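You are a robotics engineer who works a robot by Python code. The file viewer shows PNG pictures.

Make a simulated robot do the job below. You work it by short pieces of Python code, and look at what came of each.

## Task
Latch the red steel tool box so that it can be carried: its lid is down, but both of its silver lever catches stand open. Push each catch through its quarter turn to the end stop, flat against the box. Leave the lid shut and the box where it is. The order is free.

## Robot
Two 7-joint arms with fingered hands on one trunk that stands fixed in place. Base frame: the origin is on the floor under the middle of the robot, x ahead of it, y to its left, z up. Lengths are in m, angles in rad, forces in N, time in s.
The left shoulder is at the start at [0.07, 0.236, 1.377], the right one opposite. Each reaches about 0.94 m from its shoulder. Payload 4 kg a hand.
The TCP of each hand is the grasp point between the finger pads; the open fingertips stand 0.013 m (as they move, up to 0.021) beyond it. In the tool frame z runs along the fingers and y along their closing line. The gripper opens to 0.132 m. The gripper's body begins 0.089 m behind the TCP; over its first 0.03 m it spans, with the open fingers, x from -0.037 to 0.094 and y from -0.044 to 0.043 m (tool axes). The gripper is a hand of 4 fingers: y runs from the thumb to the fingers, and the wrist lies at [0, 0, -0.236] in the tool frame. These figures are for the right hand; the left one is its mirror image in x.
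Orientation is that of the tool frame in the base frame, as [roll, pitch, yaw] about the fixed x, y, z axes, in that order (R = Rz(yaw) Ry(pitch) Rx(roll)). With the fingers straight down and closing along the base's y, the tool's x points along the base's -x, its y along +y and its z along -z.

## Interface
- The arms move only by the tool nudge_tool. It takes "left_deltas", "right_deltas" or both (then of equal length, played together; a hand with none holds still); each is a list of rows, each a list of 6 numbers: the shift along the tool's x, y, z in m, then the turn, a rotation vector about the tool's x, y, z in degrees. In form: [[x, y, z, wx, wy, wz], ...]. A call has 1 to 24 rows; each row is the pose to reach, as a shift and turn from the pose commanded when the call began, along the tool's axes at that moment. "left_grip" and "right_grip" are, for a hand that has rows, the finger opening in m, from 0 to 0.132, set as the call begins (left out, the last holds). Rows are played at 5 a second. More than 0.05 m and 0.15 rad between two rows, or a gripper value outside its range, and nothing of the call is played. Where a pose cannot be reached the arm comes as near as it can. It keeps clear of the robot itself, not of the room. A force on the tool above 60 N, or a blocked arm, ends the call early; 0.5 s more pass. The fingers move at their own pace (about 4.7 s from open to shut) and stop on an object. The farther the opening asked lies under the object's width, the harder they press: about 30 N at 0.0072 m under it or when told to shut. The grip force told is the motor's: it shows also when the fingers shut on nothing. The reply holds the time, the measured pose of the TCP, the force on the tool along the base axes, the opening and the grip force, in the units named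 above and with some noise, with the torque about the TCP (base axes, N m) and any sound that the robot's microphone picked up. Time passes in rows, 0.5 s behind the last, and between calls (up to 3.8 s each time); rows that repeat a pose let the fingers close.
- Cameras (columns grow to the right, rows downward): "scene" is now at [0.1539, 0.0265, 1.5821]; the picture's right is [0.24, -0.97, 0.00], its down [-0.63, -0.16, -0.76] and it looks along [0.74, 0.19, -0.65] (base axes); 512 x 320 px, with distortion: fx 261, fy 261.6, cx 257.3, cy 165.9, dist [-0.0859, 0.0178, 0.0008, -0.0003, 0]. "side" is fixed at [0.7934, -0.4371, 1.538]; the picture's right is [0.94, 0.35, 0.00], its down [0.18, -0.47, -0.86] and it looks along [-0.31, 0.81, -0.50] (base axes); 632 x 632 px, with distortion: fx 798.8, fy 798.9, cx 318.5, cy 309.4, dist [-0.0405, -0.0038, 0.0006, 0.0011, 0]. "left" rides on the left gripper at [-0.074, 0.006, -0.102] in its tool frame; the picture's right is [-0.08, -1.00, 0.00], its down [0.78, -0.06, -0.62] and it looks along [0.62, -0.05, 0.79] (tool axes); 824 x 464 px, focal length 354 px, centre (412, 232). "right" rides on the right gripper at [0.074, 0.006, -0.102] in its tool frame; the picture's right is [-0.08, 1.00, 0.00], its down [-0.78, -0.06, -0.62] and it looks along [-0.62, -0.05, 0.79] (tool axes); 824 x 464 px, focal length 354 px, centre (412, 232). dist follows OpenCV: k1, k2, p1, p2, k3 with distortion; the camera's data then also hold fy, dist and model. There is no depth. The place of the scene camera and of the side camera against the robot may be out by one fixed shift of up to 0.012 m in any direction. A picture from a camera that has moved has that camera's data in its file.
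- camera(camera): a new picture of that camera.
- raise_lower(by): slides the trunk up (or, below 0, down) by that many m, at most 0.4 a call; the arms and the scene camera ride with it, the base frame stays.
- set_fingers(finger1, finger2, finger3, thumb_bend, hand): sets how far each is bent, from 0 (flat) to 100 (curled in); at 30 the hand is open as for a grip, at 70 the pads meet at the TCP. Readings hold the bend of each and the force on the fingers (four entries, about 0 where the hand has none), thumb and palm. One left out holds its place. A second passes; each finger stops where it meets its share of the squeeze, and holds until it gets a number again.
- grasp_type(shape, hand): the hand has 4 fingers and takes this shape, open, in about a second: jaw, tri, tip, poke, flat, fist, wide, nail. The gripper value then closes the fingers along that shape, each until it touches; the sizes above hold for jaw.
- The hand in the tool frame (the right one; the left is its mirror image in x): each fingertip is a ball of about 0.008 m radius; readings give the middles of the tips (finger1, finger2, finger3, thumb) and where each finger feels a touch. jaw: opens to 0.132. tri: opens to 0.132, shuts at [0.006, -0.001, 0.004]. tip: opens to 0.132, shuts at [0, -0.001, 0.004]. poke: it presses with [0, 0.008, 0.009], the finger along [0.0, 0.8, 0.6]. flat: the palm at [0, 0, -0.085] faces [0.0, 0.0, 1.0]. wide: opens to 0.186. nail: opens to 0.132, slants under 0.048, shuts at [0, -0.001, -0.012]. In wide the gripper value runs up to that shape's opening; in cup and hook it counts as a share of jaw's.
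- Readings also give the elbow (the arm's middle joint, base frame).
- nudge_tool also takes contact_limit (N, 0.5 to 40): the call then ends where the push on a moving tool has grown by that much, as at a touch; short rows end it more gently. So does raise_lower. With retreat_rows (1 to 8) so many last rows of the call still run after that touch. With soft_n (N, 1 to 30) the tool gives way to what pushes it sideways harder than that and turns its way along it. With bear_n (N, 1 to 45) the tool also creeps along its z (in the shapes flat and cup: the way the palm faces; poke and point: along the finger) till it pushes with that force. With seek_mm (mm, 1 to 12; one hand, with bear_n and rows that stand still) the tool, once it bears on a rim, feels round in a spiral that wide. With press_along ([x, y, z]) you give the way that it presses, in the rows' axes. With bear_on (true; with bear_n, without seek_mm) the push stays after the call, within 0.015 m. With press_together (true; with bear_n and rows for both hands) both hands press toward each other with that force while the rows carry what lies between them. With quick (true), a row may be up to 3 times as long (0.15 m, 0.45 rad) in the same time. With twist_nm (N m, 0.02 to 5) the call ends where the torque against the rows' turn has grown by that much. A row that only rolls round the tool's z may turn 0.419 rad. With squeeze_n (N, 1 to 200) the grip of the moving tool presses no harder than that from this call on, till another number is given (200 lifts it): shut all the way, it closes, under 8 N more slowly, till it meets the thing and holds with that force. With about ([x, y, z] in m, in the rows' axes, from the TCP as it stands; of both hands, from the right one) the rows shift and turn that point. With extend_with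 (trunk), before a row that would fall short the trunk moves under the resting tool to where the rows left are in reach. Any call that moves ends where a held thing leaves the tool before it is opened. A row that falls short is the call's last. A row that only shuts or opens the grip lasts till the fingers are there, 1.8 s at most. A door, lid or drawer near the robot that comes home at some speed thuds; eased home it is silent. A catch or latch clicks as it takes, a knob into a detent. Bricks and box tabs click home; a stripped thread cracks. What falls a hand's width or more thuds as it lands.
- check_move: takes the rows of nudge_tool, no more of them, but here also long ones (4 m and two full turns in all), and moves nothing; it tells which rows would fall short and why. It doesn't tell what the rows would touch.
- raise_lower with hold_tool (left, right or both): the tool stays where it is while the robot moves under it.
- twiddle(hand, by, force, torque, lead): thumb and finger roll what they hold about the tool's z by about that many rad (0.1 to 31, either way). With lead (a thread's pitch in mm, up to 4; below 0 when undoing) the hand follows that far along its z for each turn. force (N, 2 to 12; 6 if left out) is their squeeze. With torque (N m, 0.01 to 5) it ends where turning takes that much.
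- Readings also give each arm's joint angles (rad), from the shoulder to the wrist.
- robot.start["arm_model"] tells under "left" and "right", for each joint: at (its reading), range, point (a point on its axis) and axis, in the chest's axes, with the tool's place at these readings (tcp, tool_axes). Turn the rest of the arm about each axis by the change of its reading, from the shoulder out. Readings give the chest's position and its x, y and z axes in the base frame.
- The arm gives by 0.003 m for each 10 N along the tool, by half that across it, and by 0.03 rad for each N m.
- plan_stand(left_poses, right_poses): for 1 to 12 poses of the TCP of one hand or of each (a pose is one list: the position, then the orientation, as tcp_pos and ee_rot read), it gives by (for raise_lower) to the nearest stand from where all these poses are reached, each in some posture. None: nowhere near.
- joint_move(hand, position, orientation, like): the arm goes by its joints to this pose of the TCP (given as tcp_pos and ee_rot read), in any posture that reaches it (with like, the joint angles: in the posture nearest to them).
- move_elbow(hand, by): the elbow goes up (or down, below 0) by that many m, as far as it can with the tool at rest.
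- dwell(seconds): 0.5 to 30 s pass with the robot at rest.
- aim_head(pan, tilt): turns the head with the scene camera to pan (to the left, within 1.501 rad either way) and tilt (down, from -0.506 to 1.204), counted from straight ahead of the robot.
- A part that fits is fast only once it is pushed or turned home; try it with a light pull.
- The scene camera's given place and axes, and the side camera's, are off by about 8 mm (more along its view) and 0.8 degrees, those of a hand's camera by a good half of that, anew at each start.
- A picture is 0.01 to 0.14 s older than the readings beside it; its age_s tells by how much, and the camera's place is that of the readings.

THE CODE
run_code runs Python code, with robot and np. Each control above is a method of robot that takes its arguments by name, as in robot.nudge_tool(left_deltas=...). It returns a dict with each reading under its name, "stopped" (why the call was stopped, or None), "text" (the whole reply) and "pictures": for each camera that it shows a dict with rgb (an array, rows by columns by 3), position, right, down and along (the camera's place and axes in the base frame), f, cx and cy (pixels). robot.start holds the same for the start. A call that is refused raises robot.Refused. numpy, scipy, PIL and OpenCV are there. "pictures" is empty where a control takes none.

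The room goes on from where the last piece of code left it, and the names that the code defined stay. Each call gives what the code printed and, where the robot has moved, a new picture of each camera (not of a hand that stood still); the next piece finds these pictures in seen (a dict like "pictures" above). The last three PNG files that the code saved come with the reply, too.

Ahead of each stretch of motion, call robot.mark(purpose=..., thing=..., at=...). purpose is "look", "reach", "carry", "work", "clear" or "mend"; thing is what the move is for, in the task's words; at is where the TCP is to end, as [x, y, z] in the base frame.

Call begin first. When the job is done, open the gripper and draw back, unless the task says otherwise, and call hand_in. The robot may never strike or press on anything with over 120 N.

Request:
begin()

```text
The code runs in /workdir/runs/start0.
time_s: 0.0
left_tcp_pos: [0.5005, 0.3878, 1.2643]
left_ee_rot: [-3.139, -0.001, -3.14]
left_contact_force: [1.0, 0.5, -0.3]
left_wrist_torque: [-0.02, -0.02, 0.01]
left_finger_gap: 0.1317
left_grip_force: 0.0
left_shape: jaw
left_bend: [30.0, 30.0, 30.0, 30.0]
left_finger forces: [0.0, 0.1, 0.1, 0.0, 0.1, 0.1]
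left_fingertips: [[-0.0229, 0.0734, 0.0046], [0.0005, 0.0736, 0.0048], [0.0225, 0.0744, 0.005], [-0.0003, -0.0757, 0.004]]
left_joint angles: [-0.356, 2.524, 0.281, 1.801, -1.045, 0.775, -2.37]
left_elbow: [0.2001, 0.431, 1.6345]
right_tcp_pos: [0.4798, -0.0653, 1.2923]
right_ee_rot: [-3.139, 0.0, -3.14]
right_contact_force: [-0.4, -0.5, -0.3]
right_wrist_torque: [0.0, 0.0, -0.02]
right_finger_gap: 0.132
right_grip_force: 0.0
right_shape: jaw
right_bend: [30.0, 30.0, 30.0, 30.0]
right_finger forces: [0.0, 0.1, 0.0, 0.0, 0.0, 0.0]
right_fingertips: [[0.0232, 0.074, 0.0043], [0.0, 0.0737, 0.0052], [-0.0238, 0.0739, 0.0053], [-0.0003, -0.0751, 0.0041]]
right_joint angles: [2.374, 0.316, -1.922, 1.763, -1.354, 0.726, 1.391]
right_elbow: [0.3143, -0.3159, 1.6164]
trunk travel left (down, up): [-0.856, 0.084]
chest position: [0.004, 0.0011, 1.3763]
chest axes: [[1.0, 0.0004, -0.0033], [-0.0004, 1.0, -0.001], [0.0033, 0.001, 1.0]]
head pan, tilt: [0.246, 0.707]
at 0 s; pictures: scene, right, left, side
```

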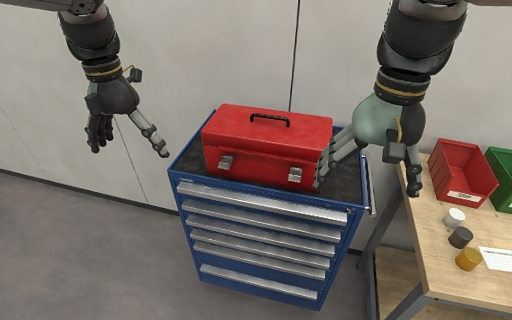

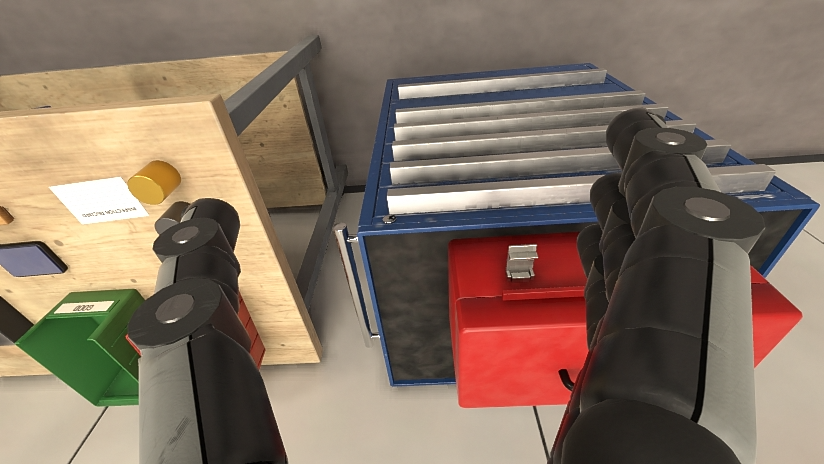

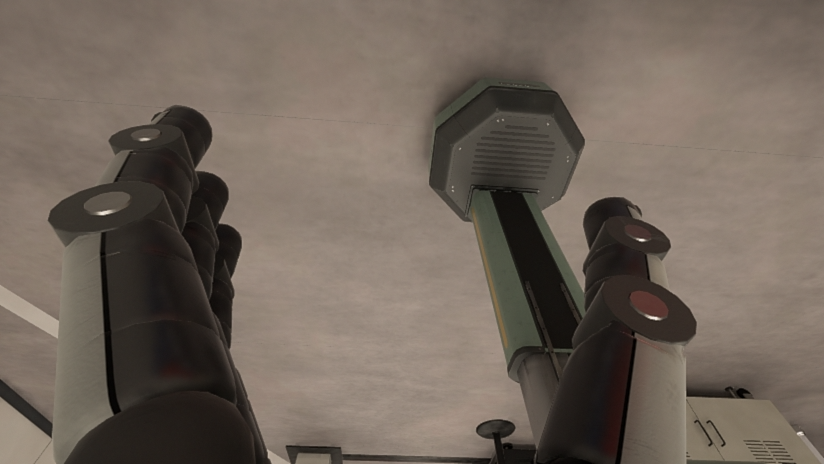

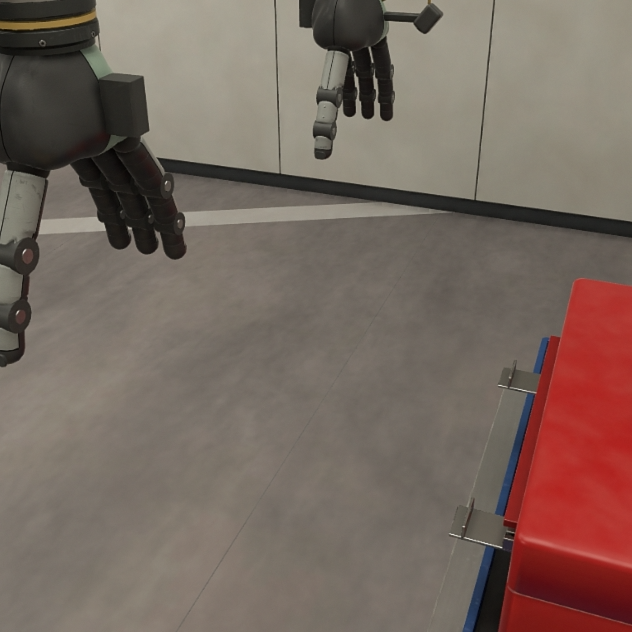

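```python
from PIL import Image
import cv2
P=robot.start['pictures']
for k,v in P.items():
    print(k,{a:(b if a!='rgb' else b.shape) for a,b in v.items()})
def crop(p,box,s,name):
    im=Image.fromarray(p['rgb']).crop(box); im=im.resize((im.width*s,im.height*s),Image.LANCZOS); im.save(name)
crop(P['scene'],(190,90,350,210),7,'a.png')
crop(P['side'],(420,330,580,600),4,'b.png')
crop(P['right'],(440,210,620,340),6,'c.png')
print(robot.start.keys())
print(robot.start['arm_model'])
```

```text
scene {'position': array([0.1539, 0.0265, 1.5821]), 'right': array([ 2.443e-01, -9.697e-01,  2.000e-04]), 'down': array([-0.6318, -0.1594, -0.7586]), 'along': array([ 0.7356,  0.1852, -0.6516]), 'f': 261.0, 'cx': 257.3, 'cy': 165.9, 'fy': 261.6, 'dist': array([-0.0859,  0.0178,  0.0008, -0.0003,  0.    ]), 'model': 'radial', 'age_s': 0.041, 'rgb': (320, 512, 3)}
right {'position': array([ 0.4075, -0.0578,  1.3951]), 'right': array([ 0.077 ,  0.997 , -0.0021]), 'down': array([ 0.7855, -0.0593,  0.6161]), 'along': array([ 0.6141, -0.0491, -0.7877]), 'f': 354.2, 'cx': 412.0, 'cy': 232.0, 'age_s': 0.046, 'rgb': (464, 824, 3)}
left {'position': array([0.5741, 0.3928, 1.3654]), 'right': array([ 7.69e-02, -9.97e-01,  8.00e-04]), 'down': array([-0.7847, -0.06  ,  0.617 ]), 'along': array([-0.6151, -0.0481, -0.787 ]), 'f': 354.2, 'cx': 412.0, 'cy': 232.0, 'age_s': 0.047, 'rgb': (464, 824, 3)}
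side {'position': array([ 0.7934, -0.4371,  1.538 ]), 'right': array([0.9351, 0.3545, 0.    ]), 'down': array([ 0.1786, -0.4711, -0.8638]), 'along': array([-0.3062,  0.8077, -0.5039]), 'f': 798.8, 'cx': 318.5, 'cy': 309.4, 'fy': 798.9, 'dist': array([-0.0405, -0.0038,  0.0006,  0.0011,  0.    ]), 'model': 'radial', 'age_s': 0.026, 'rgb': (632, 632, 3)}
dict_keys(['stopped', 'text', 'time_s', 'left_tcp_pos', 'left_ee_rot', 'left_contact_force', 'left_wrist_torque', 'left_finger_gap', 'left_grip_force', 'left_shape', 'left_bend', 'left_finger forces', 'left_fingertips', 'left_joint angles', 'left_elbow', 'right_tcp_pos', 'right_ee_rot', 'right_contact_force', 'right_wrist_torque', 'right_finger_gap', 'right_grip_force', 'right_shape', 'right_bend', 'right_finger forces', 'right_fingertips', 'right_joint angles', 'right_elbow', 'trunk travel left (down, up)', 'chest position', 'chest axes', 'head pan, tilt', 'pictures', 'arm_model'])
{'left': {'at': [-0.35675, 2.52392, 0.28013, 1.80153, -1.04632, 0.77545, -2.36998], 'range': [[-1.15192, 2.96706], [-0.40143, 2.56563], [-2.56563, 2.56563], [0.03491, 2.51327], [-1.46608, 1.46608], [-2.00713, 2.00713], [-3.00197, 3.00197]], 'point': [[0.0655, 0.1609, 0.0007], [0.0655, 0.2341, 0.0007], [0.0949, 0.2944, 0.0805], [0.1936, 0.428, 0.2609], [0.452, 0.3455, 0.1841], [0.4906, 0.385, 0.1283], [0.491, 0.385, 0.0733]], 'axis': [[0.0, -1.0, -0.001], [0.9382, 0.0004, -0.3462], [-0.2822, -0.5784, -0.7654], [0.0667, 0.7841, -0.6171], [-0.4936, -0.5115, -0.7033], [-0.7171, 0.697, -0.0036], [-0.0058, -0.0008, 1.0]], 'slides': [False, False, False, False, False, False, False], 'tcp': [0.492, 0.3851, -0.1081], 'tool_axes': [[-1.0, -0.0005, -0.0058], [-0.0005, 1.0, 0.0008], [0.0058, 0.0008, -1.0]]}, 'right': {'at': [2.37365, 0.31538, -1.92196, 1.76331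, -1.35472, 0.72658, 1.39085], 'range': [[-1.15192, 2.96706], [-0.40143, 2.56563], [-2.56563, 2.56563], [0.03491, 2.51327], [-1.46608, 1.46608], [-2.00713, 2.00713], [-3.00197, 3.00197]], 'point': [[0.0655, -0.1637, 0.0003], [0.0655, -0.2369, 0.0003], [0.1341, -0.2693, 0.0717], [0.3083, -0.3169, 0.2376], [0.4197, -0.0589, 0.2143], [0.4713, -0.0682, 0.1559], [0.4716, -0.0682, 0.1009]], 'axis': [[0.0, -1.0, -0.001], [0.7216, 0.0007, -0.6923], [0.6582, -0.3109, 0.6857], [-0.6036, 0.3263, 0.7274], [0.7321, -0.1344, 0.6678], [0.1789, 0.9839, 0.0018], [0.005, 0.001, -1.0]], 'slides': [False, False, False, False, False, False, False], 'tcp': [0.4725, -0.068, -0.0804], 'tool_axes': [[-1.0, 0.0, -0.005], [0.0, 1.0, 0.001], [0.005, 0.001, -1.0]]}}
at 0 s; pictures: a.png, b.png, c.png
```

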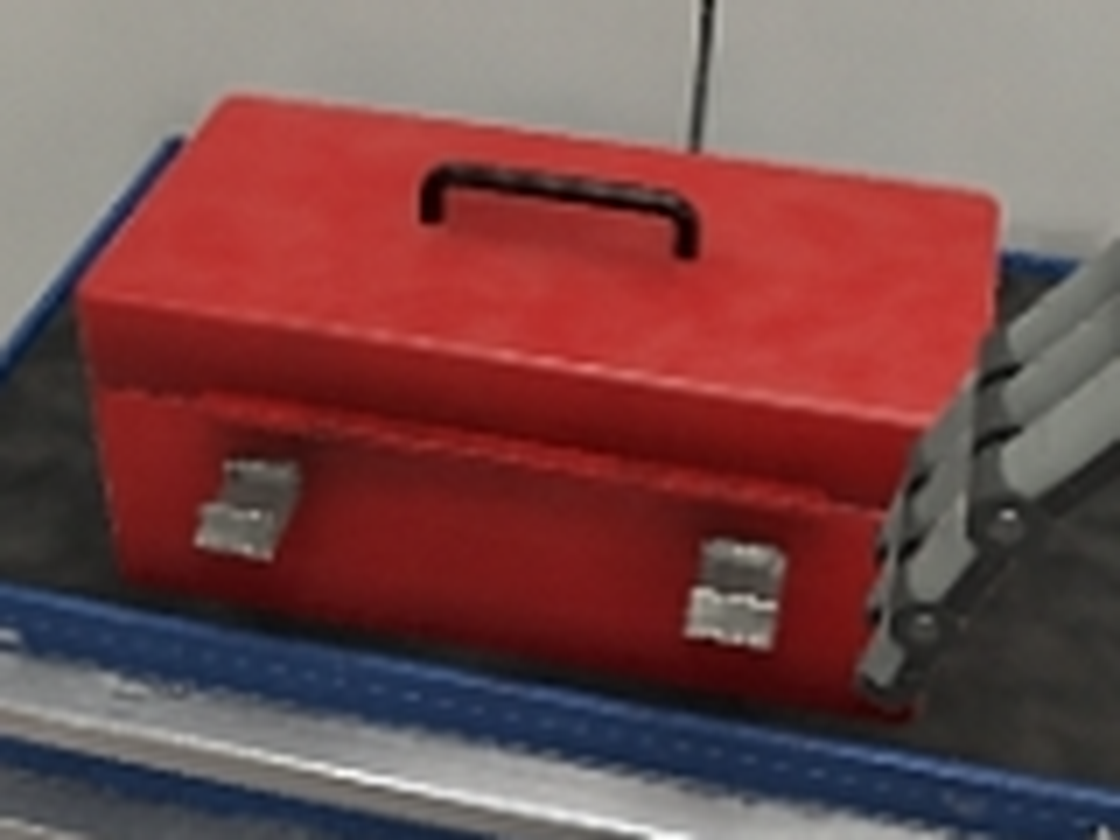

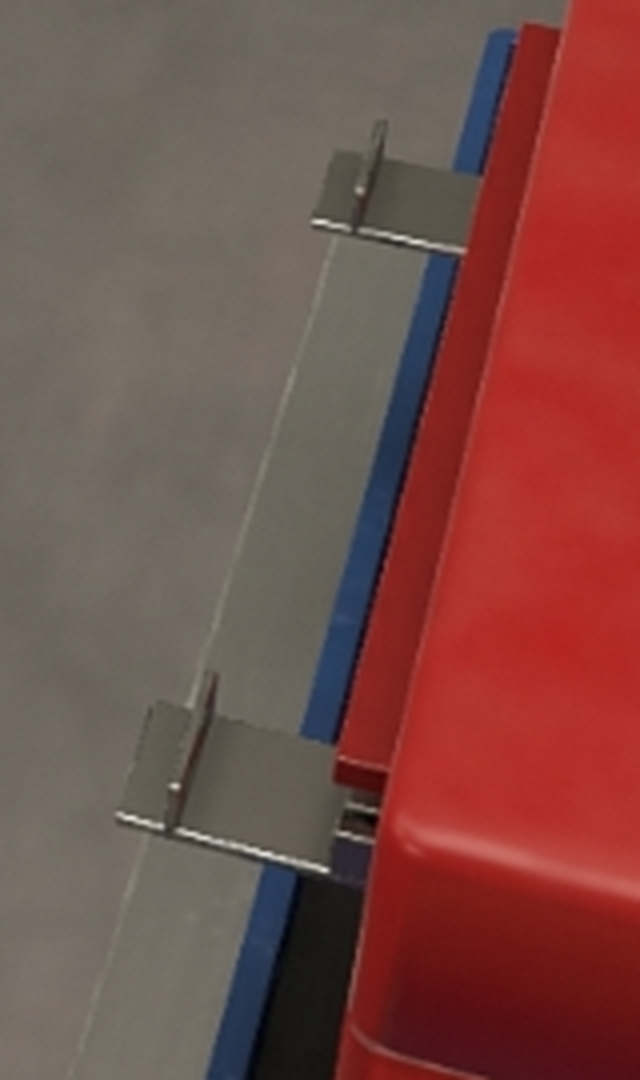

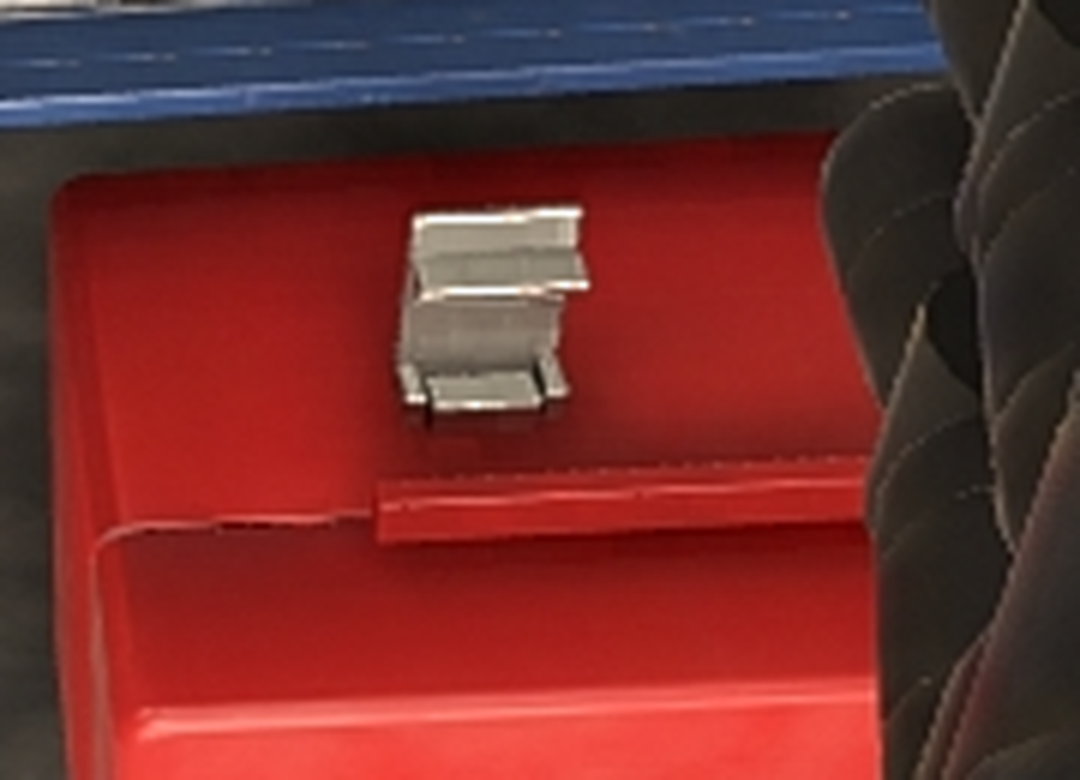

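```python
def ray(p,u,v):
    K=np.array([[p['f'],0,p['cx']],[0,p.get('fy',p['f']),p['cy']],[0,0,1]])
    d=np.array(p.get('dist',np.zeros(5)),float)
    x,y=cv2.undistortPoints(np.array([[[u,v]]],float),K,d)[0,0]
    r=x*p['right']+y*p['down']+p['along']
    return np.array(p['position']),r/np.linalg.norm(r)
def tri(*rs):
    A=np.zeros((3,3));b=np.zeros(3)
    for o,r in rs:
        M=np.eye(3)-np.outer(r,r);A+=M;b+=M@o
    x=np.linalg.solve(A,b)
    return x,[round(float(np.linalg.norm(np.cross(x-o,r))),4) for o,r in rs]
def proj(p,X):
    X=np.atleast_2d(X)-p['position']
    c=np.stack([X@p['right'],X@p['down'],X@p['along']],1)
    K=np.array([[p['f'],0,p['cx']],[0,p.get('fy',p['f']),p['cy']],[0,0,1]])
    return cv2.projectPoints(c,np.zeros(3),np.zeros(3),K,np.array(p.get('dist',np.zeros(5)),float))[0][:,0]
np.set_printoptions(precision=4,suppress=True)
sc=lambda u,v:ray(P['scene'],190+(u+.5)/7-.5,90+(v+.5)/7-.5)
sd=lambda u,v:ray(P['side'],420+(u+.5)/4-.5,330+(v+.5)/4-.5)
rt=lambda u,v:ray(P['right'],440+(u+.5)/6-.5,210+(v+.5)/6-.5)
pts={'R tip -y':(sc(772,645),sd(117,818),rt(413,215)),
'R tip +y':(sc(686,632),sd(153,705),rt(582,209)),
'R hook -y':(sc(777,602),sd(175,787),rt(420,294)),
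'R hook +y':(sc(692,592),sd(213,672),rt(590,286)),
'lip -y top':(sc(825,503),sd(336,760),rt(380,505)),
'lid corner':(sc(925,420),sd(405,828),rt(145,720)),
'L tip -y':(sc(272,557),sd(312,221)),
'L tip +y':(sc(195,545),sd(335,152)),
'L hook -y':(sc(275,517),sd(361,188)),
'L hook +y':(sc(200,508),sd(382,121)),
'lip +y':(sc(198,408),sd(524,24)),
}
for k,v in pts.items():
    print(k,*tri(*v))
    if len(v)==3: print('     ',tri(v[0],v[1]),tri(v[1],v[2]))
ims=[robot.camera(camera='side')['pictures']['side']['rgb'].astype(float) for i in range(4)]
avg=dict(P['side']);avg['rgb']=np.mean(ims,0).astype(np.uint8)
crop(avg,(440,485,540,565),10,'a.png')
crop(avg,(485,330,585,410),10,'b.png')
```

```text
R tip -y [0.7223 0.0437 1.0419] [0.0045, 0.0051, 0.006]
      (array([0.7244, 0.0416, 1.0457]), [0.0031, 0.0031]) (array([0.723 , 0.0488, 1.0368]), [0.0042, 0.0042])
R tip +y [0.7225 0.0802 1.0414] [0.004, 0.0043, 0.0051]
      (array([0.7243, 0.0782, 1.0444]), [0.0028, 0.0028]) (array([0.7233, 0.0852, 1.0368]), [0.0034, 0.0034])
R hook -y [0.7337 0.0438 1.0553] [0.0042, 0.0044, 0.0061]
      (array([0.7358, 0.0419, 1.0591]), [0.0023, 0.0023]) (array([0.7342, 0.0484, 1.0503]), [0.0041, 0.0041])
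R hook +y [0.7341 0.0804 1.0541] [0.0039, 0.0047, 0.0053]
      (array([0.7359, 0.0785, 1.0574]), [0.0029, 0.0029]) (array([0.735 , 0.0854, 1.0497]), [0.0039, 0.0039])
lip -y top [0.7656 0.0309 1.0865] [0.0045, 0.0037, 0.0059]
      (array([0.7672, 0.0285, 1.0906]), [0.0019, 0.0019]) (array([0.7662, 0.0355, 1.0817]), [0.0035, 0.0035])
lid corner [ 0.7847 -0.0148  1.1221] [0.0077, 0.0009, 0.0079]
      (array([ 0.7855, -0.0102,  1.1224]), [0.0035, 0.0035]) (array([ 0.7825, -0.0199,  1.1231]), [0.0036, 0.0036])
L tip -y [0.7257 0.2648 1.0466] [0.0034, 0.0034]
L tip +y [0.7259 0.3015 1.0452] [0.0031, 0.0031]
L hook -y [0.737  0.266  1.0596] [0.0028, 0.0028]
L hook +y [0.7371 0.3019 1.0578] [0.003, 0.003]
lip +y [0.7687 0.3116 1.0895] [0.0033, 0.0033]
at 0 s; pictures: a.png, b.png
```

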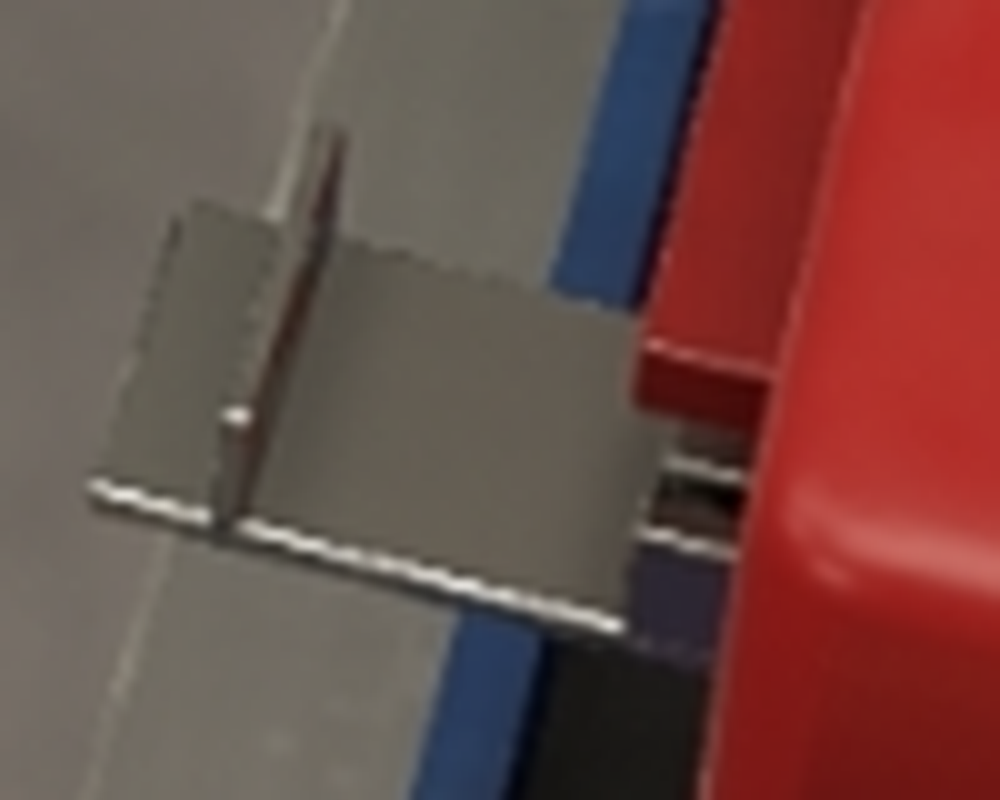

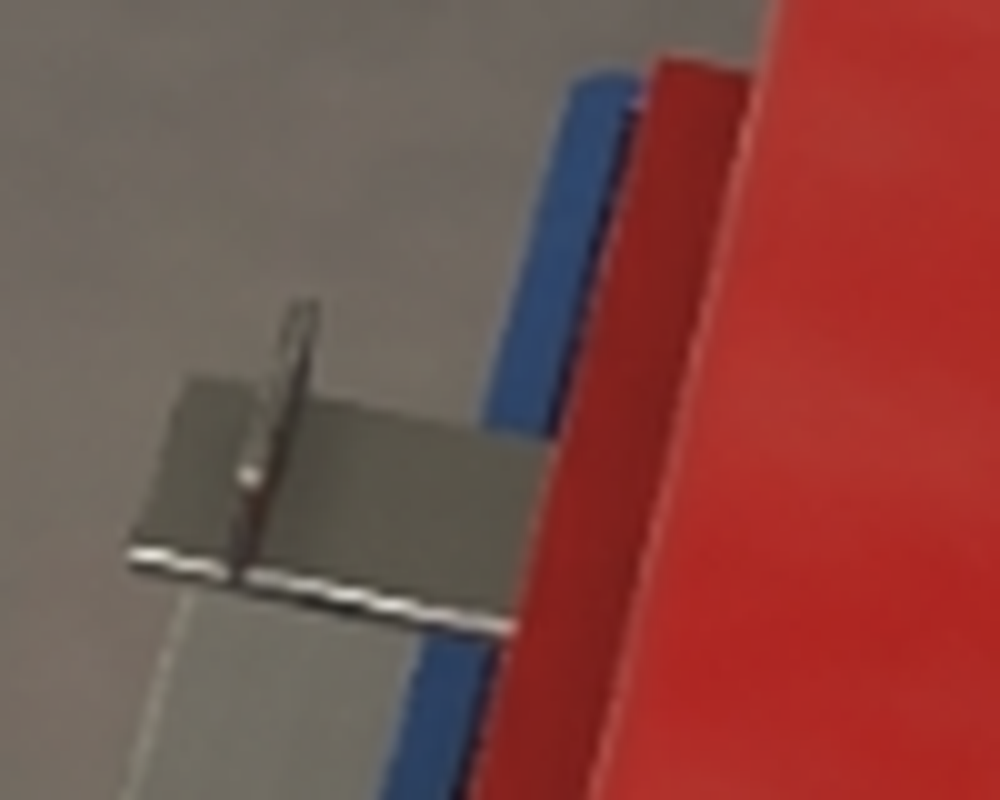

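```python
def onplane(r,ax,val):
    o,d=r;return o+d*(val-o[ax])/d[ax]
sa=lambda u,v:ray(P['side'],440+(u+.5)/10-.5,485+(v+.5)/10-.5)
y0=0.045
for n,uv in dict(tip=(88,483),hookbase=(225,520),hooktop=(237,413),plateend=(625,627),lugtop=(640,533),lugtop2=(735,555),lugbot=(625,645)).items():
    print(n,onplane(sa(*uv),1,y0))
for n,uv in dict(liptop=(643,343),lipbot=(635,400),lipback=(772,378)).items():
    print(n,onplane(sa(*uv),1,y0-0.013))
crop(P['scene'],(155,130,385,260),5,'a.png')
crop(P['right'],(340,130,824,330),3,'b.png')
crop(P['side'],(0,0,460,400),3,'c.png')
```

```text
tip [0.7253 0.045  1.0473]
hookbase [0.7367 0.045  1.0472]
hooktop [0.7366 0.045  1.0593]
plateend [0.7696 0.045  1.0471]
lugtop [0.7695 0.045  1.0577]
lugtop2 [0.7771 0.045  1.058 ]
lugbot [0.7698 0.045  1.0451]
liptop [0.768  0.032  1.0903]
lipbot [0.7681 0.032  1.0843]
lipback [0.7779 0.032  1.0901]
at 0 s; pictures: a.png, b.png, c.png
```

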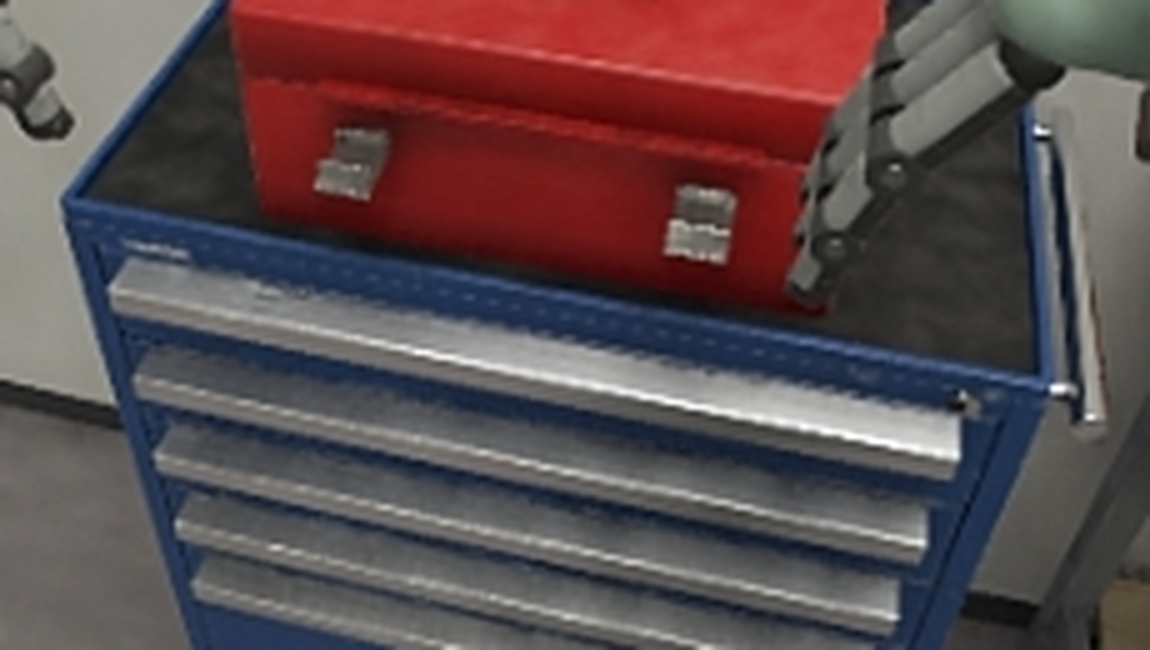

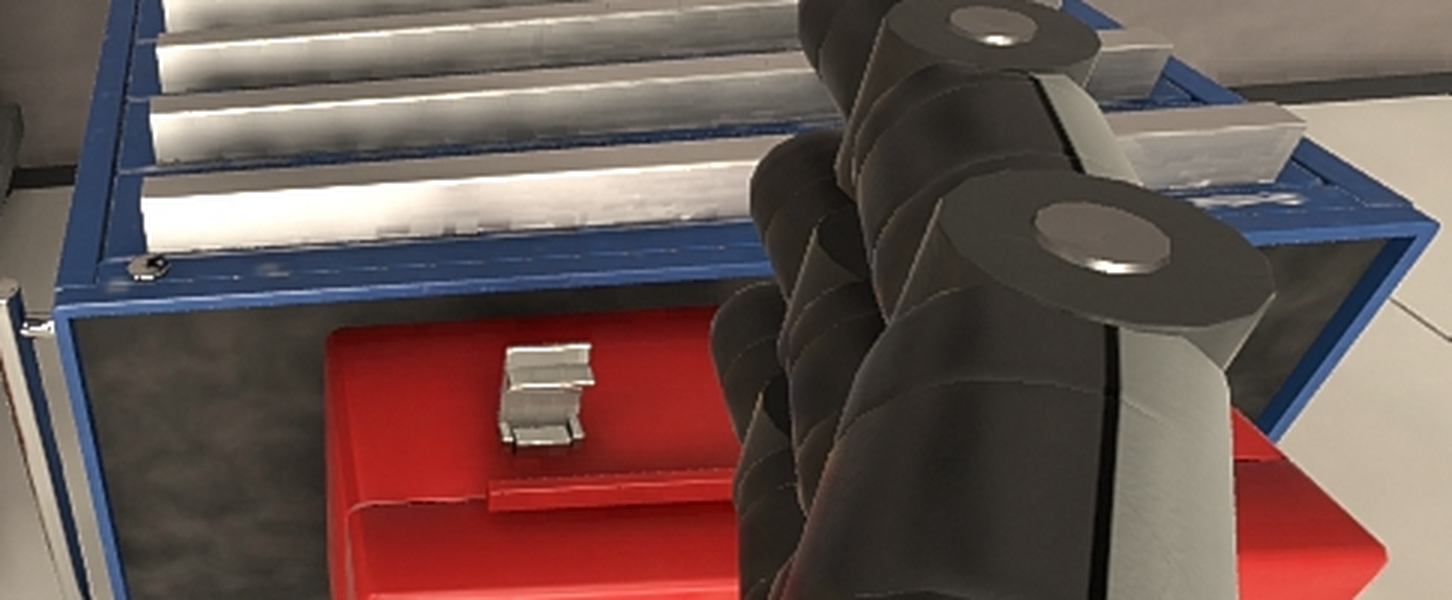

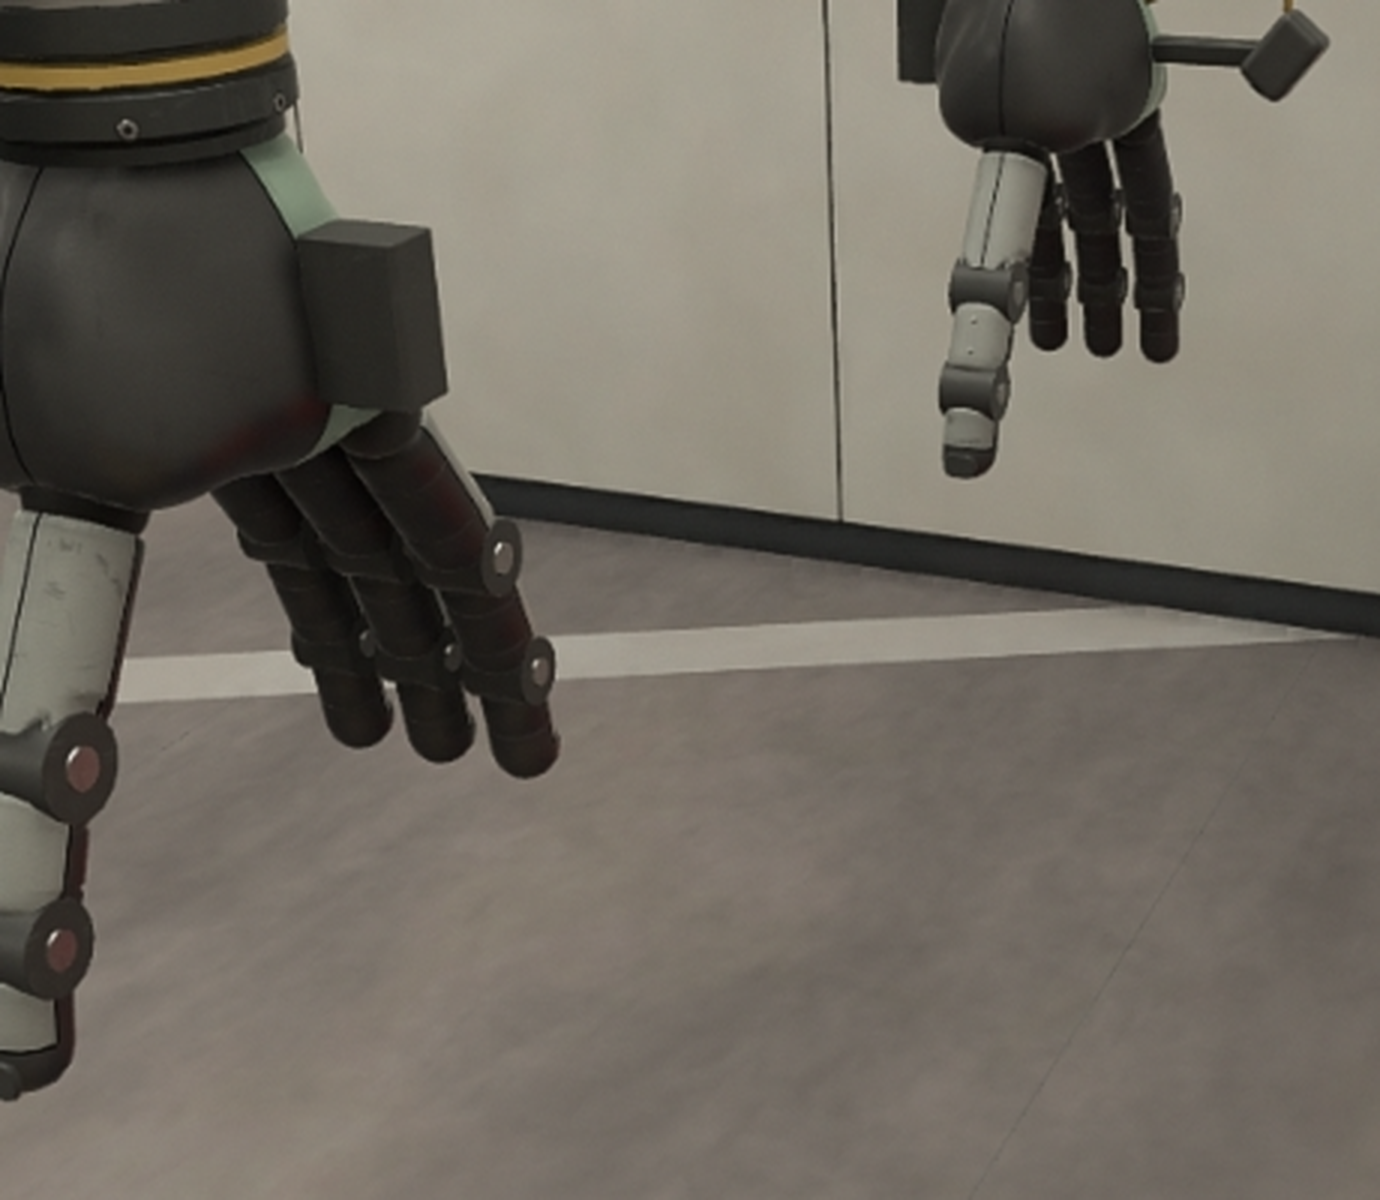

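```python
from scipy.spatial.transform import Rotation as Rot
from scipy.optimize import least_squares
S=robot.start
def tipsW(r,h):
    R=Rot.from_euler('xyz',r[h+'_ee_rot']).as_matrix()
    return np.array(r[h+'_tcp_pos'])+np.array(r[h+'_fingertips'])@R.T
for h in('left','right'):
    T=tipsW(S,h);print(h,T,proj(P['side'],T)*3+1,proj(P['scene'],T))
sc2=lambda u,v:ray(P['scene'],155+(u+.5)/5-.5,130+(v+.5)/5-.5)
rt2=lambda u,v:ray(P['right'],340+(u+.5)/3-.5,130+(v+.5)/3-.5)
print('cab L',tri(sc2(66,200),rt2(1438,224)))
print('cab R',tri(sc2(1050,385),rt2(55,310)))
print('handle L',tri(sc2(110,287),rt2(1305,123)))
print('handle R',tri(sc2(958,458),rt2(141,198)))
print('box bottom R',tri(sc2(828,316),rt2(330,330)))
crop(P['scene'],(70,110,190,180),8,'a.png')
crop(P['scene'],(300,130,440,210),8,'b.png')
```

```text
left [[0.5233 0.4612 1.2595]
 [0.4999 0.4614 1.2593]
 [0.4779 0.4622 1.2591]
 [0.5009 0.3121 1.2605]] [[1122.5978  347.6197]
 [1066.7573  341.8492]
 [1015.5438  336.1541]
 [ 933.923   454.9067]] [[107.8427 139.7905]
 [100.7851 145.9644]
 [ 93.5658 152.071 ]
 [161.4929 155.5398]]
right [[ 0.4565  0.0087  1.2878]
 [ 0.4797  0.0084  1.2869]
 [ 0.5035  0.0086  1.2868]
 [ 0.4802 -0.1404  1.2884]] [[ 320.6132  710.3399]
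 [ 401.1319  728.2452]
 [ 486.684   743.1651]
 [ -10.4726 1032.0529]] [[314.9096 188.0322]
 [316.1442 178.6623]
 [317.0712 169.4072]
 [409.9496 193.3776]]
cab L (array([0.7313, 0.4942, 0.9795]), [0.005, 0.005])
cab R (array([ 0.715 , -0.1601,  0.9955]), [0.0, 0.0])
handle L (array([0.6996, 0.4532, 0.9342]), [0.0055, 0.0055])
handle R (array([ 0.6816, -0.1162,  0.9541]), [0.001, 0.001])
box bottom R (array([ 0.7408, -0.0279,  0.9932]), [0.0015, 0.0015])
at 0 s; pictures: a.png, b.png
```

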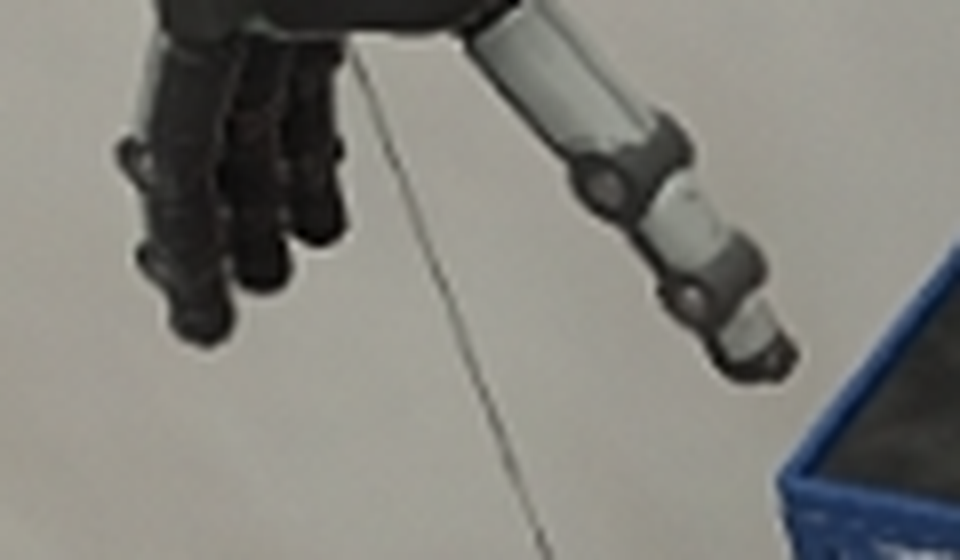

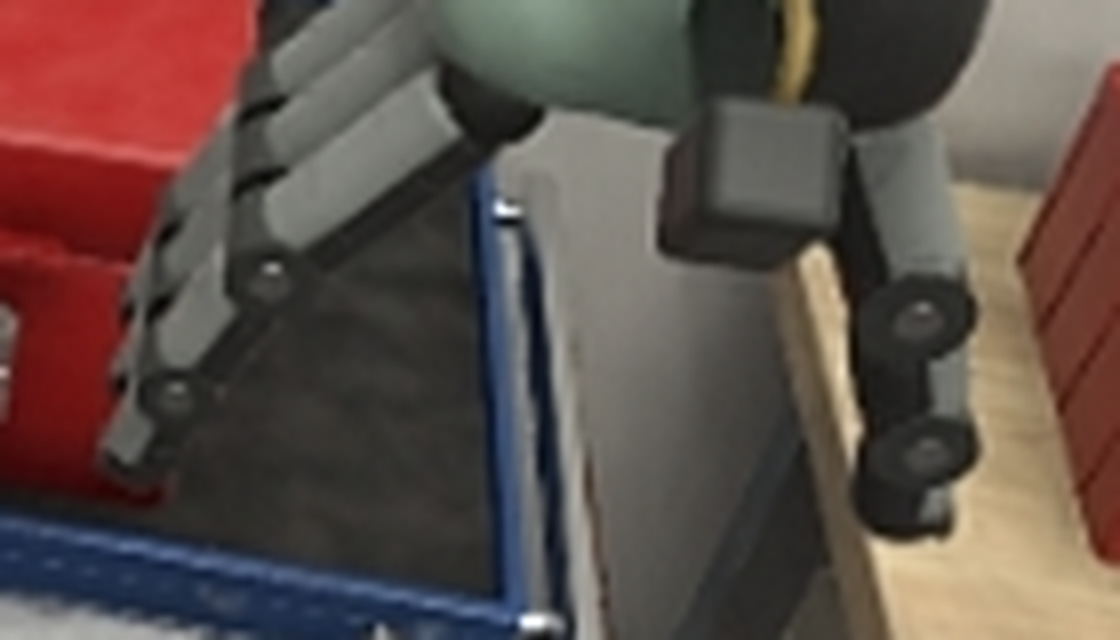

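```python
def cp(x0,y0,s): return lambda u,v:(x0+(u+.5)/s-.5,y0+(v+.5)/s-.5)
A=cp(190,90,7);B=cp(420,330,4);C=cp(440,210,6);D=cp(0,0,3);E=cp(70,110,8);F=cp(300,130,8);G=cp(155,130,5);H=cp(340,130,3)
TL=tipsW(S,'left');TR=tipsW(S,'right')
known=[('side',P['side'],TL[0],D(1160,343)),('side',P['side'],TL[1],D(1103,337)),('side',P['side'],TL[2],D(1048,332)),('side',P['side'],TL[3],D(968,452)),
('side',P['side'],TR[0],D(358,715)),('side',P['side'],TR[1],D(440,729)),('side',P['side'],TR[2],D(524,744)),
('scene',P['scene'],TL[0],E(319,219)),('scene',P['scene'],TL[1],E(263,265)),('scene',P['scene'],TL[2],E(203,317)),('scene',P['scene'],TL[3],E(752,348)),
('scene',P['scene'],TR[0],F(137,452)),('scene',P['scene'],TR[3],F(900,500))]
free={'Rt-':[('scene',A(772,645)),('side',B(117,818)),('right',C(413,215))],
'Rt+':[('scene',A(686,632)),('side',B(153,705)),('right',C(582,209))],
'Rh-':[('scene',A(777,602)),('side',B(175,787)),('right',C(420,294))],
'Rh+':[('scene',A(692,592)),('side',B(213,672)),('right',C(590,286))],
'lip-':[('scene',A(825,503)),('side',B(336,760)),('right',C(380,505))],
'Lt-':[('scene',A(272,557)),('side',B(312,221))],
'Lt+':[('scene',A(195,545)),('side',B(335,152))],
'Lh-':[('scene',A(275,517)),('side',B(361,188))],
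'Lh+':[('scene',A(200,508)),('side',B(382,121))],
'lip+':[('scene',A(198,408)),('side',B(524,24))],
'cabL':[('scene',G(66,200)),('right',H(1438,224)),('side',B(492,32))],
'cabR':[('scene',G(1050,385)),('right',H(55,310))]}
free={k:[(c,P[c],uv) for c,uv in v] for k,v in free.items()}
cams=['scene','side','right','left']
def adj(p,d):
    q=dict(p);M=np.stack([p['right'],p['down'],p['along']],1)
    q['position']=p['position']+M@d[:3];M=M@Rot.from_rotvec(d[3:]).as_matrix()
    q['right'],q['down'],q['along']=M.T;return q
def fit():
    names=list(free)
    x0=np.concatenate([np.zeros(24)]+[tri(*[ray(p,*uv) for c,p,uv in free[n]])[0] for n in names])
    def res(x):
        d={c:x[6*i:6*i+6] for i,c in enumerate(cams)};r=[]
        for c in cams:
            s=(0.008,0.01) if c in('scene','side') else (0.003,0.006)
            r+=list(d[c][:3]/s[0])+list(d[c][3:]/s[1])
        for c,p,X,uv in known: r+=list((proj(adj(p,d[c]),X)[0]-uv)/(1.0 if c in('scene','side') else 3))
        for i,n in enumerate(names):
            for c,p,uv in free[n]: r+=list((proj(adj(p,d[c]),x[24+3*i:27+3*i])[0]-uv)/(0.6 if c!='left' else 1.2))
        return np.array(r)
    o=least_squares(res,x0,x_scale=0.01)
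    cov=np.linalg.inv(o.jac.T@o.jac);sd_=np.sqrt(np.diag(cov))
    print('rms',np.sqrt(np.mean(o.fun**2)))
    dd={c:o.x[6*i:6*i+6] for i,c in enumerate(cams)}
    for c in cams:print(c,dd[c])
    X={n:o.x[24+3*i:27+3*i] for i,n in enumerate(names)}
    for i,n in enumerate(names):print(n,X[n],sd_[24+3*i:27+3*i])
    return dd,X
dd,X=fit()
ps=adj(P['side'],dd['side'])
sa=lambda u,v:ray(ps,*cp(440,485,10)(u,v))
for n,uv in dict(tip=(88,483),hookbase=(225,520),hooktop=(237,413),plateend=(625,627),lugtop=(640,533),lugtop2=(735,555),lugbot=(625,645)).items():
    print(n,onplane(sa(*uv),1,X['Rt-'][1]))
for n,uv in dict(liptop=(643,343),lipbot=(635,400),lipback=(772,378)).items():
    print(n,onplane(sa(*uv),1,X['lip-'][1]))
pr=adj(P['right'],dd['right'])
print('lip back',onplane(ray(pr,*C(381,545)),2,X['lip-'][2]))
```

```text
rms 0.3351486320048372
scene [-0.0034  0.0022 -0.0002 -0.0037 -0.     -0.0049]
side [-0.0026 -0.0015  0.0038 -0.0021 -0.0125  0.0036]
right [-0.0006  0.0007  0.0007 -0.0017  0.0003  0.0011]
left [-0.  0. -0.  0. -0.  0.]
Rt- [0.7139 0.0425 1.0454] [0.0023 0.0016 0.0025]
Rt+ [0.7137 0.0779 1.0453] [0.0022 0.0016 0.0025]
Rh- [0.725  0.0423 1.0585] [0.0023 0.0016 0.0025]
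Rh+ [0.7252 0.0782 1.058 ] [0.0022 0.0017 0.0025]
lip- [0.7565 0.0299 1.089 ] [0.0024 0.0016 0.0025]
Lt- [0.7133 0.2631 1.0473] [0.0019 0.0025 0.0025]
Lt+ [0.7131 0.2991 1.0459] [0.0018 0.0026 0.0025]
Lh- [0.7245 0.2643 1.0599] [0.0019 0.0025 0.0024]
Lh+ [0.7242 0.2998 1.0582] [0.0018 0.0026 0.0024]
lip+ [0.7559 0.3099 1.0896] [0.0019 0.0027 0.0024]
cabL [0.7375 0.5046 0.9675] [0.002  0.0038 0.003 ]
cabR [ 0.7492 -0.1713  0.9538] [0.0159 0.0057 0.0196]
tip [0.7134 0.0425 1.0468]
hookbase [0.7249 0.0425 1.0468]
hooktop [0.7248 0.0425 1.0589]
plateend [0.7576 0.0425 1.0466]
lugtop [0.7576 0.0425 1.0573]
lugtop2 [0.7651 0.0425 1.0576]
lugbot [0.7578 0.0425 1.0447]
liptop [0.7565 0.0299 1.0896]
lipbot [0.7566 0.0299 1.0836]
lipback [0.7664 0.0299 1.0894]
lip back [0.7691 0.0313 1.089 ]
at 0 s; pictures: none, as the robot has not moved
```

```python
from scipy.spatial.transform import Slerp
def Rtool(tilt,yaw=0,roll=0):
    # tool z forward, tilted down by tilt deg; tool y left at roll 0
    R0=np.array([[0,0,1],[0,1,0],[-1,0,0]],float)
    return Rot.from_euler('z',yaw,degrees=True)*Rot.from_euler('y',tilt,degrees=True)*Rot.from_matrix(R0)*Rot.from_euler('z',roll,degrees=True)
cmd={h:(np.array(S[h+'_tcp_pos']),Rot.from_euler('xyz',S[h+'_ee_rot'])) for h in('left','right')}
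def rows(h,poses):
    p0,R0=cmd[h]
    return [list(map(float,np.r_[R0.inv().apply(p-p0),(R0.inv()*R).as_rotvec(degrees=True)])) for p,R in poses]
for tilt,yaw,roll in[(15,0,0),(25,0,0),(25,-15,0),(15,-15,0),(35,-10,0),(25,-10,90),(25,-10,-90)]:
    R=Rtool(tilt,yaw,roll)
    ps_=[(np.array(p),R) for p in[(0.67,0.28,1.03),(0.715,0.28,1.03),(0.74,0.28,1.095),(0.68,0.2,1.06),(0.715,0.06,1.03),(0.74,0.06,1.095),(0.62,0.12,1.15)]]
    r=robot.check_move(left_deltas=rows('left',ps_))
    print(tilt,yaw,roll,r['text'])
```

```text
15 0 0 left hand would fall short: row 1, 2, 3, 4, 5, 6, 7 (row 1: joint 1, 2 at its end (1 is at the shoulder); short by 0.034 m and 0.14 rad; another posture of the arm reaches the last pose; with extend_with the robot looks for a place from which the rows are in reach)
left fingertips at the last pose, as now bent (base frame): [[0.629, 0.193, 1.172], [0.623, 0.193, 1.15], [0.617, 0.193, 1.127], [0.622, 0.043, 1.149]]
25 0 0 left hand would fall short: row 1, 2, 3, 4, 5, 6, 7 (row 1: joint 1, 2 at its end (1 is at the shoulder); short by 0.014 m and 0.052 rad; another posture of the arm reaches the last pose; with extend_with the robot looks for a place from which the rows are in reach)
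left fingertips at the last pose, as now bent (base frame): [[0.633, 0.193, 1.17], [0.623, 0.193, 1.149], [0.613, 0.193, 1.128], [0.622, 0.043, 1.149]]
25 -15 0 left hand would fall short: row 1, 2, 3, 4, 5, 6, 7 (row 1: joint 1, 2 at its end (1 is at the shoulder); short by 0.011 m and 0.035 rad; another posture of the arm reaches the last pose; with extend_with the robot looks for a place from which the rows are in reach)
left fingertips at the last pose, as now bent (base frame): [[0.651, 0.186, 1.17], [0.642, 0.189, 1.149], [0.632, 0.192, 1.128], [0.602, 0.044, 1.149]]
15 -15 0 left hand would fall short: row 1, 2, 3, 4, 5, 6, 7 (row 1: joint 1 at its end (1 is at the shoulder); short by 0.035 m and 0.14 rad; another posture of the arm reaches the last pose; with extend_with the robot looks for a place from which the rows are in reach)
left fingertips at the last pose, as now bent (base frame): [[0.648, 0.187, 1.172], [0.642, 0.189, 1.15], [0.636, 0.191, 1.127], [0.602, 0.044, 1.149]]
35 -10 0 left hand would fall short: row 2, 5, 6, 7 (row 2: joint 1, 2 at its end (1 is at the shoulder); short by 0.005 m and 0.0 rad; another posture of the arm reaches the last pose; with extend_with the robot looks for a place from which the rows are in reach)
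left fingertips at the last pose, as now bent (base frame): [[0.648, 0.189, 1.167], [0.635, 0.191, 1.148], [0.622, 0.193, 1.129], [0.608, 0.043, 1.148]]
25 -10 90 left hand would fall short: row 1, 2, 3, 4, 5, 6, 7 (row 1: joint 2, 7 at its end (1 is at the shoulder); short by 0.107 m and 0.698 rad; another posture of the arm reaches the last pose; with extend_with the robot looks for a place from which the rows are in reach)
left fingertips at the last pose, as now bent (base frame): [[0.649, 0.09, 1.216], [0.653, 0.112, 1.216], [0.657, 0.135, 1.216], [0.59, 0.124, 1.08]]
25 -10 -90 left hand would fall short: row 1, 2, 4, 5, 6, 7 (row 1: joint 1, 2 at its end (1 is at the shoulder); short by 0.012 m and 0.07 rad; another posture of the arm reaches the last pose; with extend_with the robot looks for a place from which the rows are in reach)
left fingertips at the last pose, as now bent (base frame): [[0.596, 0.146, 1.082], [0.592, 0.124, 1.081], [0.588, 0.101, 1.081], [0.653, 0.112, 1.218]]
at 0 s; pictures: scene, side
```

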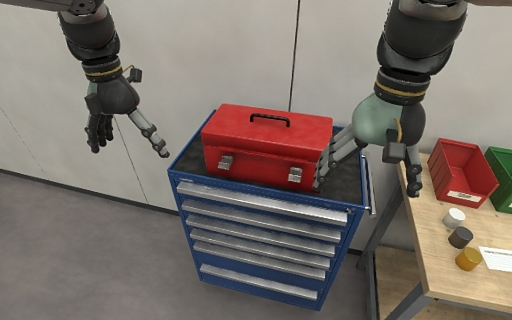

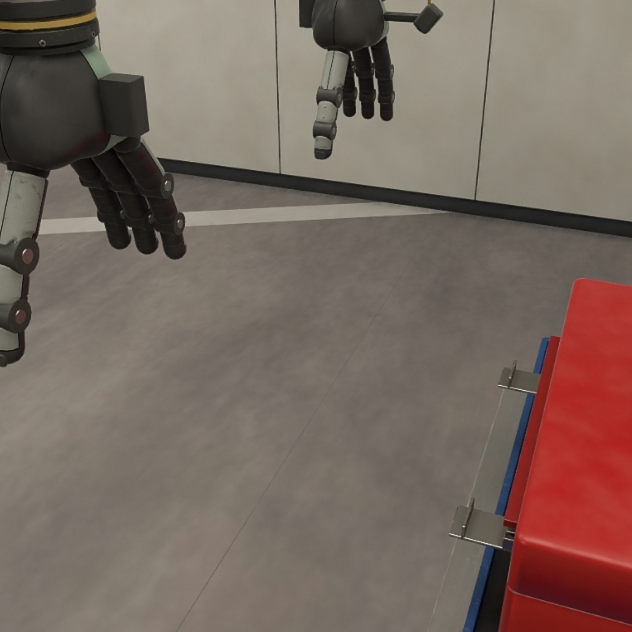

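```python
for tilt,yaw,roll in[(15,20,0),(20,30,0),(20,10,0),(20,20,90),(20,20,-90),(35,20,90),(35,20,-90),(20,20,-170),(20,20,170)]:
    R=Rtool(tilt,yaw,roll)
    ps_=[(np.array(p),R) for p in[(0.67,0.05,1.03),(0.715,0.06,1.03),(0.74,0.06,1.095),(0.68,0.2,1.06),(0.715,0.28,1.03),(0.74,0.28,1.095),(0.62,0.15,1.15)]]
    r=robot.check_move(right_deltas=rows('right',ps_))
    print(tilt,yaw,roll,np.degrees((cmd['right'][1].inv()*R).magnitude()).round(),r['text'])
```

```text
15 20 0 77.0 every row is in reach
right fingertips at the last pose, as now bent (base frame): [[0.594, 0.218, 1.129], [0.599, 0.22, 1.151], [0.605, 0.222, 1.173], [0.649, 0.079, 1.151]]
20 30 0 75.0 every row is in reach
right fingertips at the last pose, as now bent (base frame): [[0.58, 0.211, 1.129], [0.587, 0.215, 1.15], [0.594, 0.219, 1.172], [0.661, 0.086, 1.15]]
20 10 0 71.0 right hand would fall short: row 5, 6 (row 5: the arm would meet the robot's body; short by 0.021 m and 0.0 rad; another posture of the arm reaches the last pose; with extend_with the robot looks for a place from which the rows are in reach)
right fingertips at the last pose, as now bent (base frame): [[0.604, 0.221, 1.129], [0.612, 0.222, 1.15], [0.62, 0.224, 1.172], [0.636, 0.075, 1.15]]
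20 20 90 96.0 every row is in reach
right fingertips at the last pose, as now bent (base frame): [[0.64, 0.18, 1.22], [0.648, 0.159, 1.22], [0.656, 0.137, 1.22], [0.599, 0.141, 1.08]]
20 20 -90 124.0 every row is in reach
right fingertips at the last pose, as now bent (base frame): [[0.608, 0.12, 1.081], [0.6, 0.142, 1.081], [0.593, 0.163, 1.081], [0.648, 0.159, 1.221]]
35 20 90 87.0 every row is in reach
right fingertips at the last pose, as now bent (base frame): [[0.656, 0.186, 1.21], [0.664, 0.164, 1.21], [0.672, 0.143, 1.21], [0.582, 0.135, 1.088]]
35 20 -90 119.0 every row is in reach
right fingertips at the last pose, as now bent (base frame): [[0.592, 0.114, 1.088], [0.584, 0.136, 1.088], [0.576, 0.157, 1.088], [0.663, 0.164, 1.211]]
20 20 -170 172.0 every row is in reach
right fingertips at the last pose, as now bent (base frame): [[0.654, 0.079, 1.159], [0.645, 0.08, 1.138], [0.636, 0.081, 1.117], [0.602, 0.221, 1.163]]
20 20 170 156.0 every row is in reach
right fingertips at the last pose, as now bent (base frame): [[0.659, 0.09, 1.183], [0.653, 0.083, 1.162], [0.647, 0.077, 1.141], [0.594, 0.218, 1.138]]
at 0 s; pictures: scene, side
```

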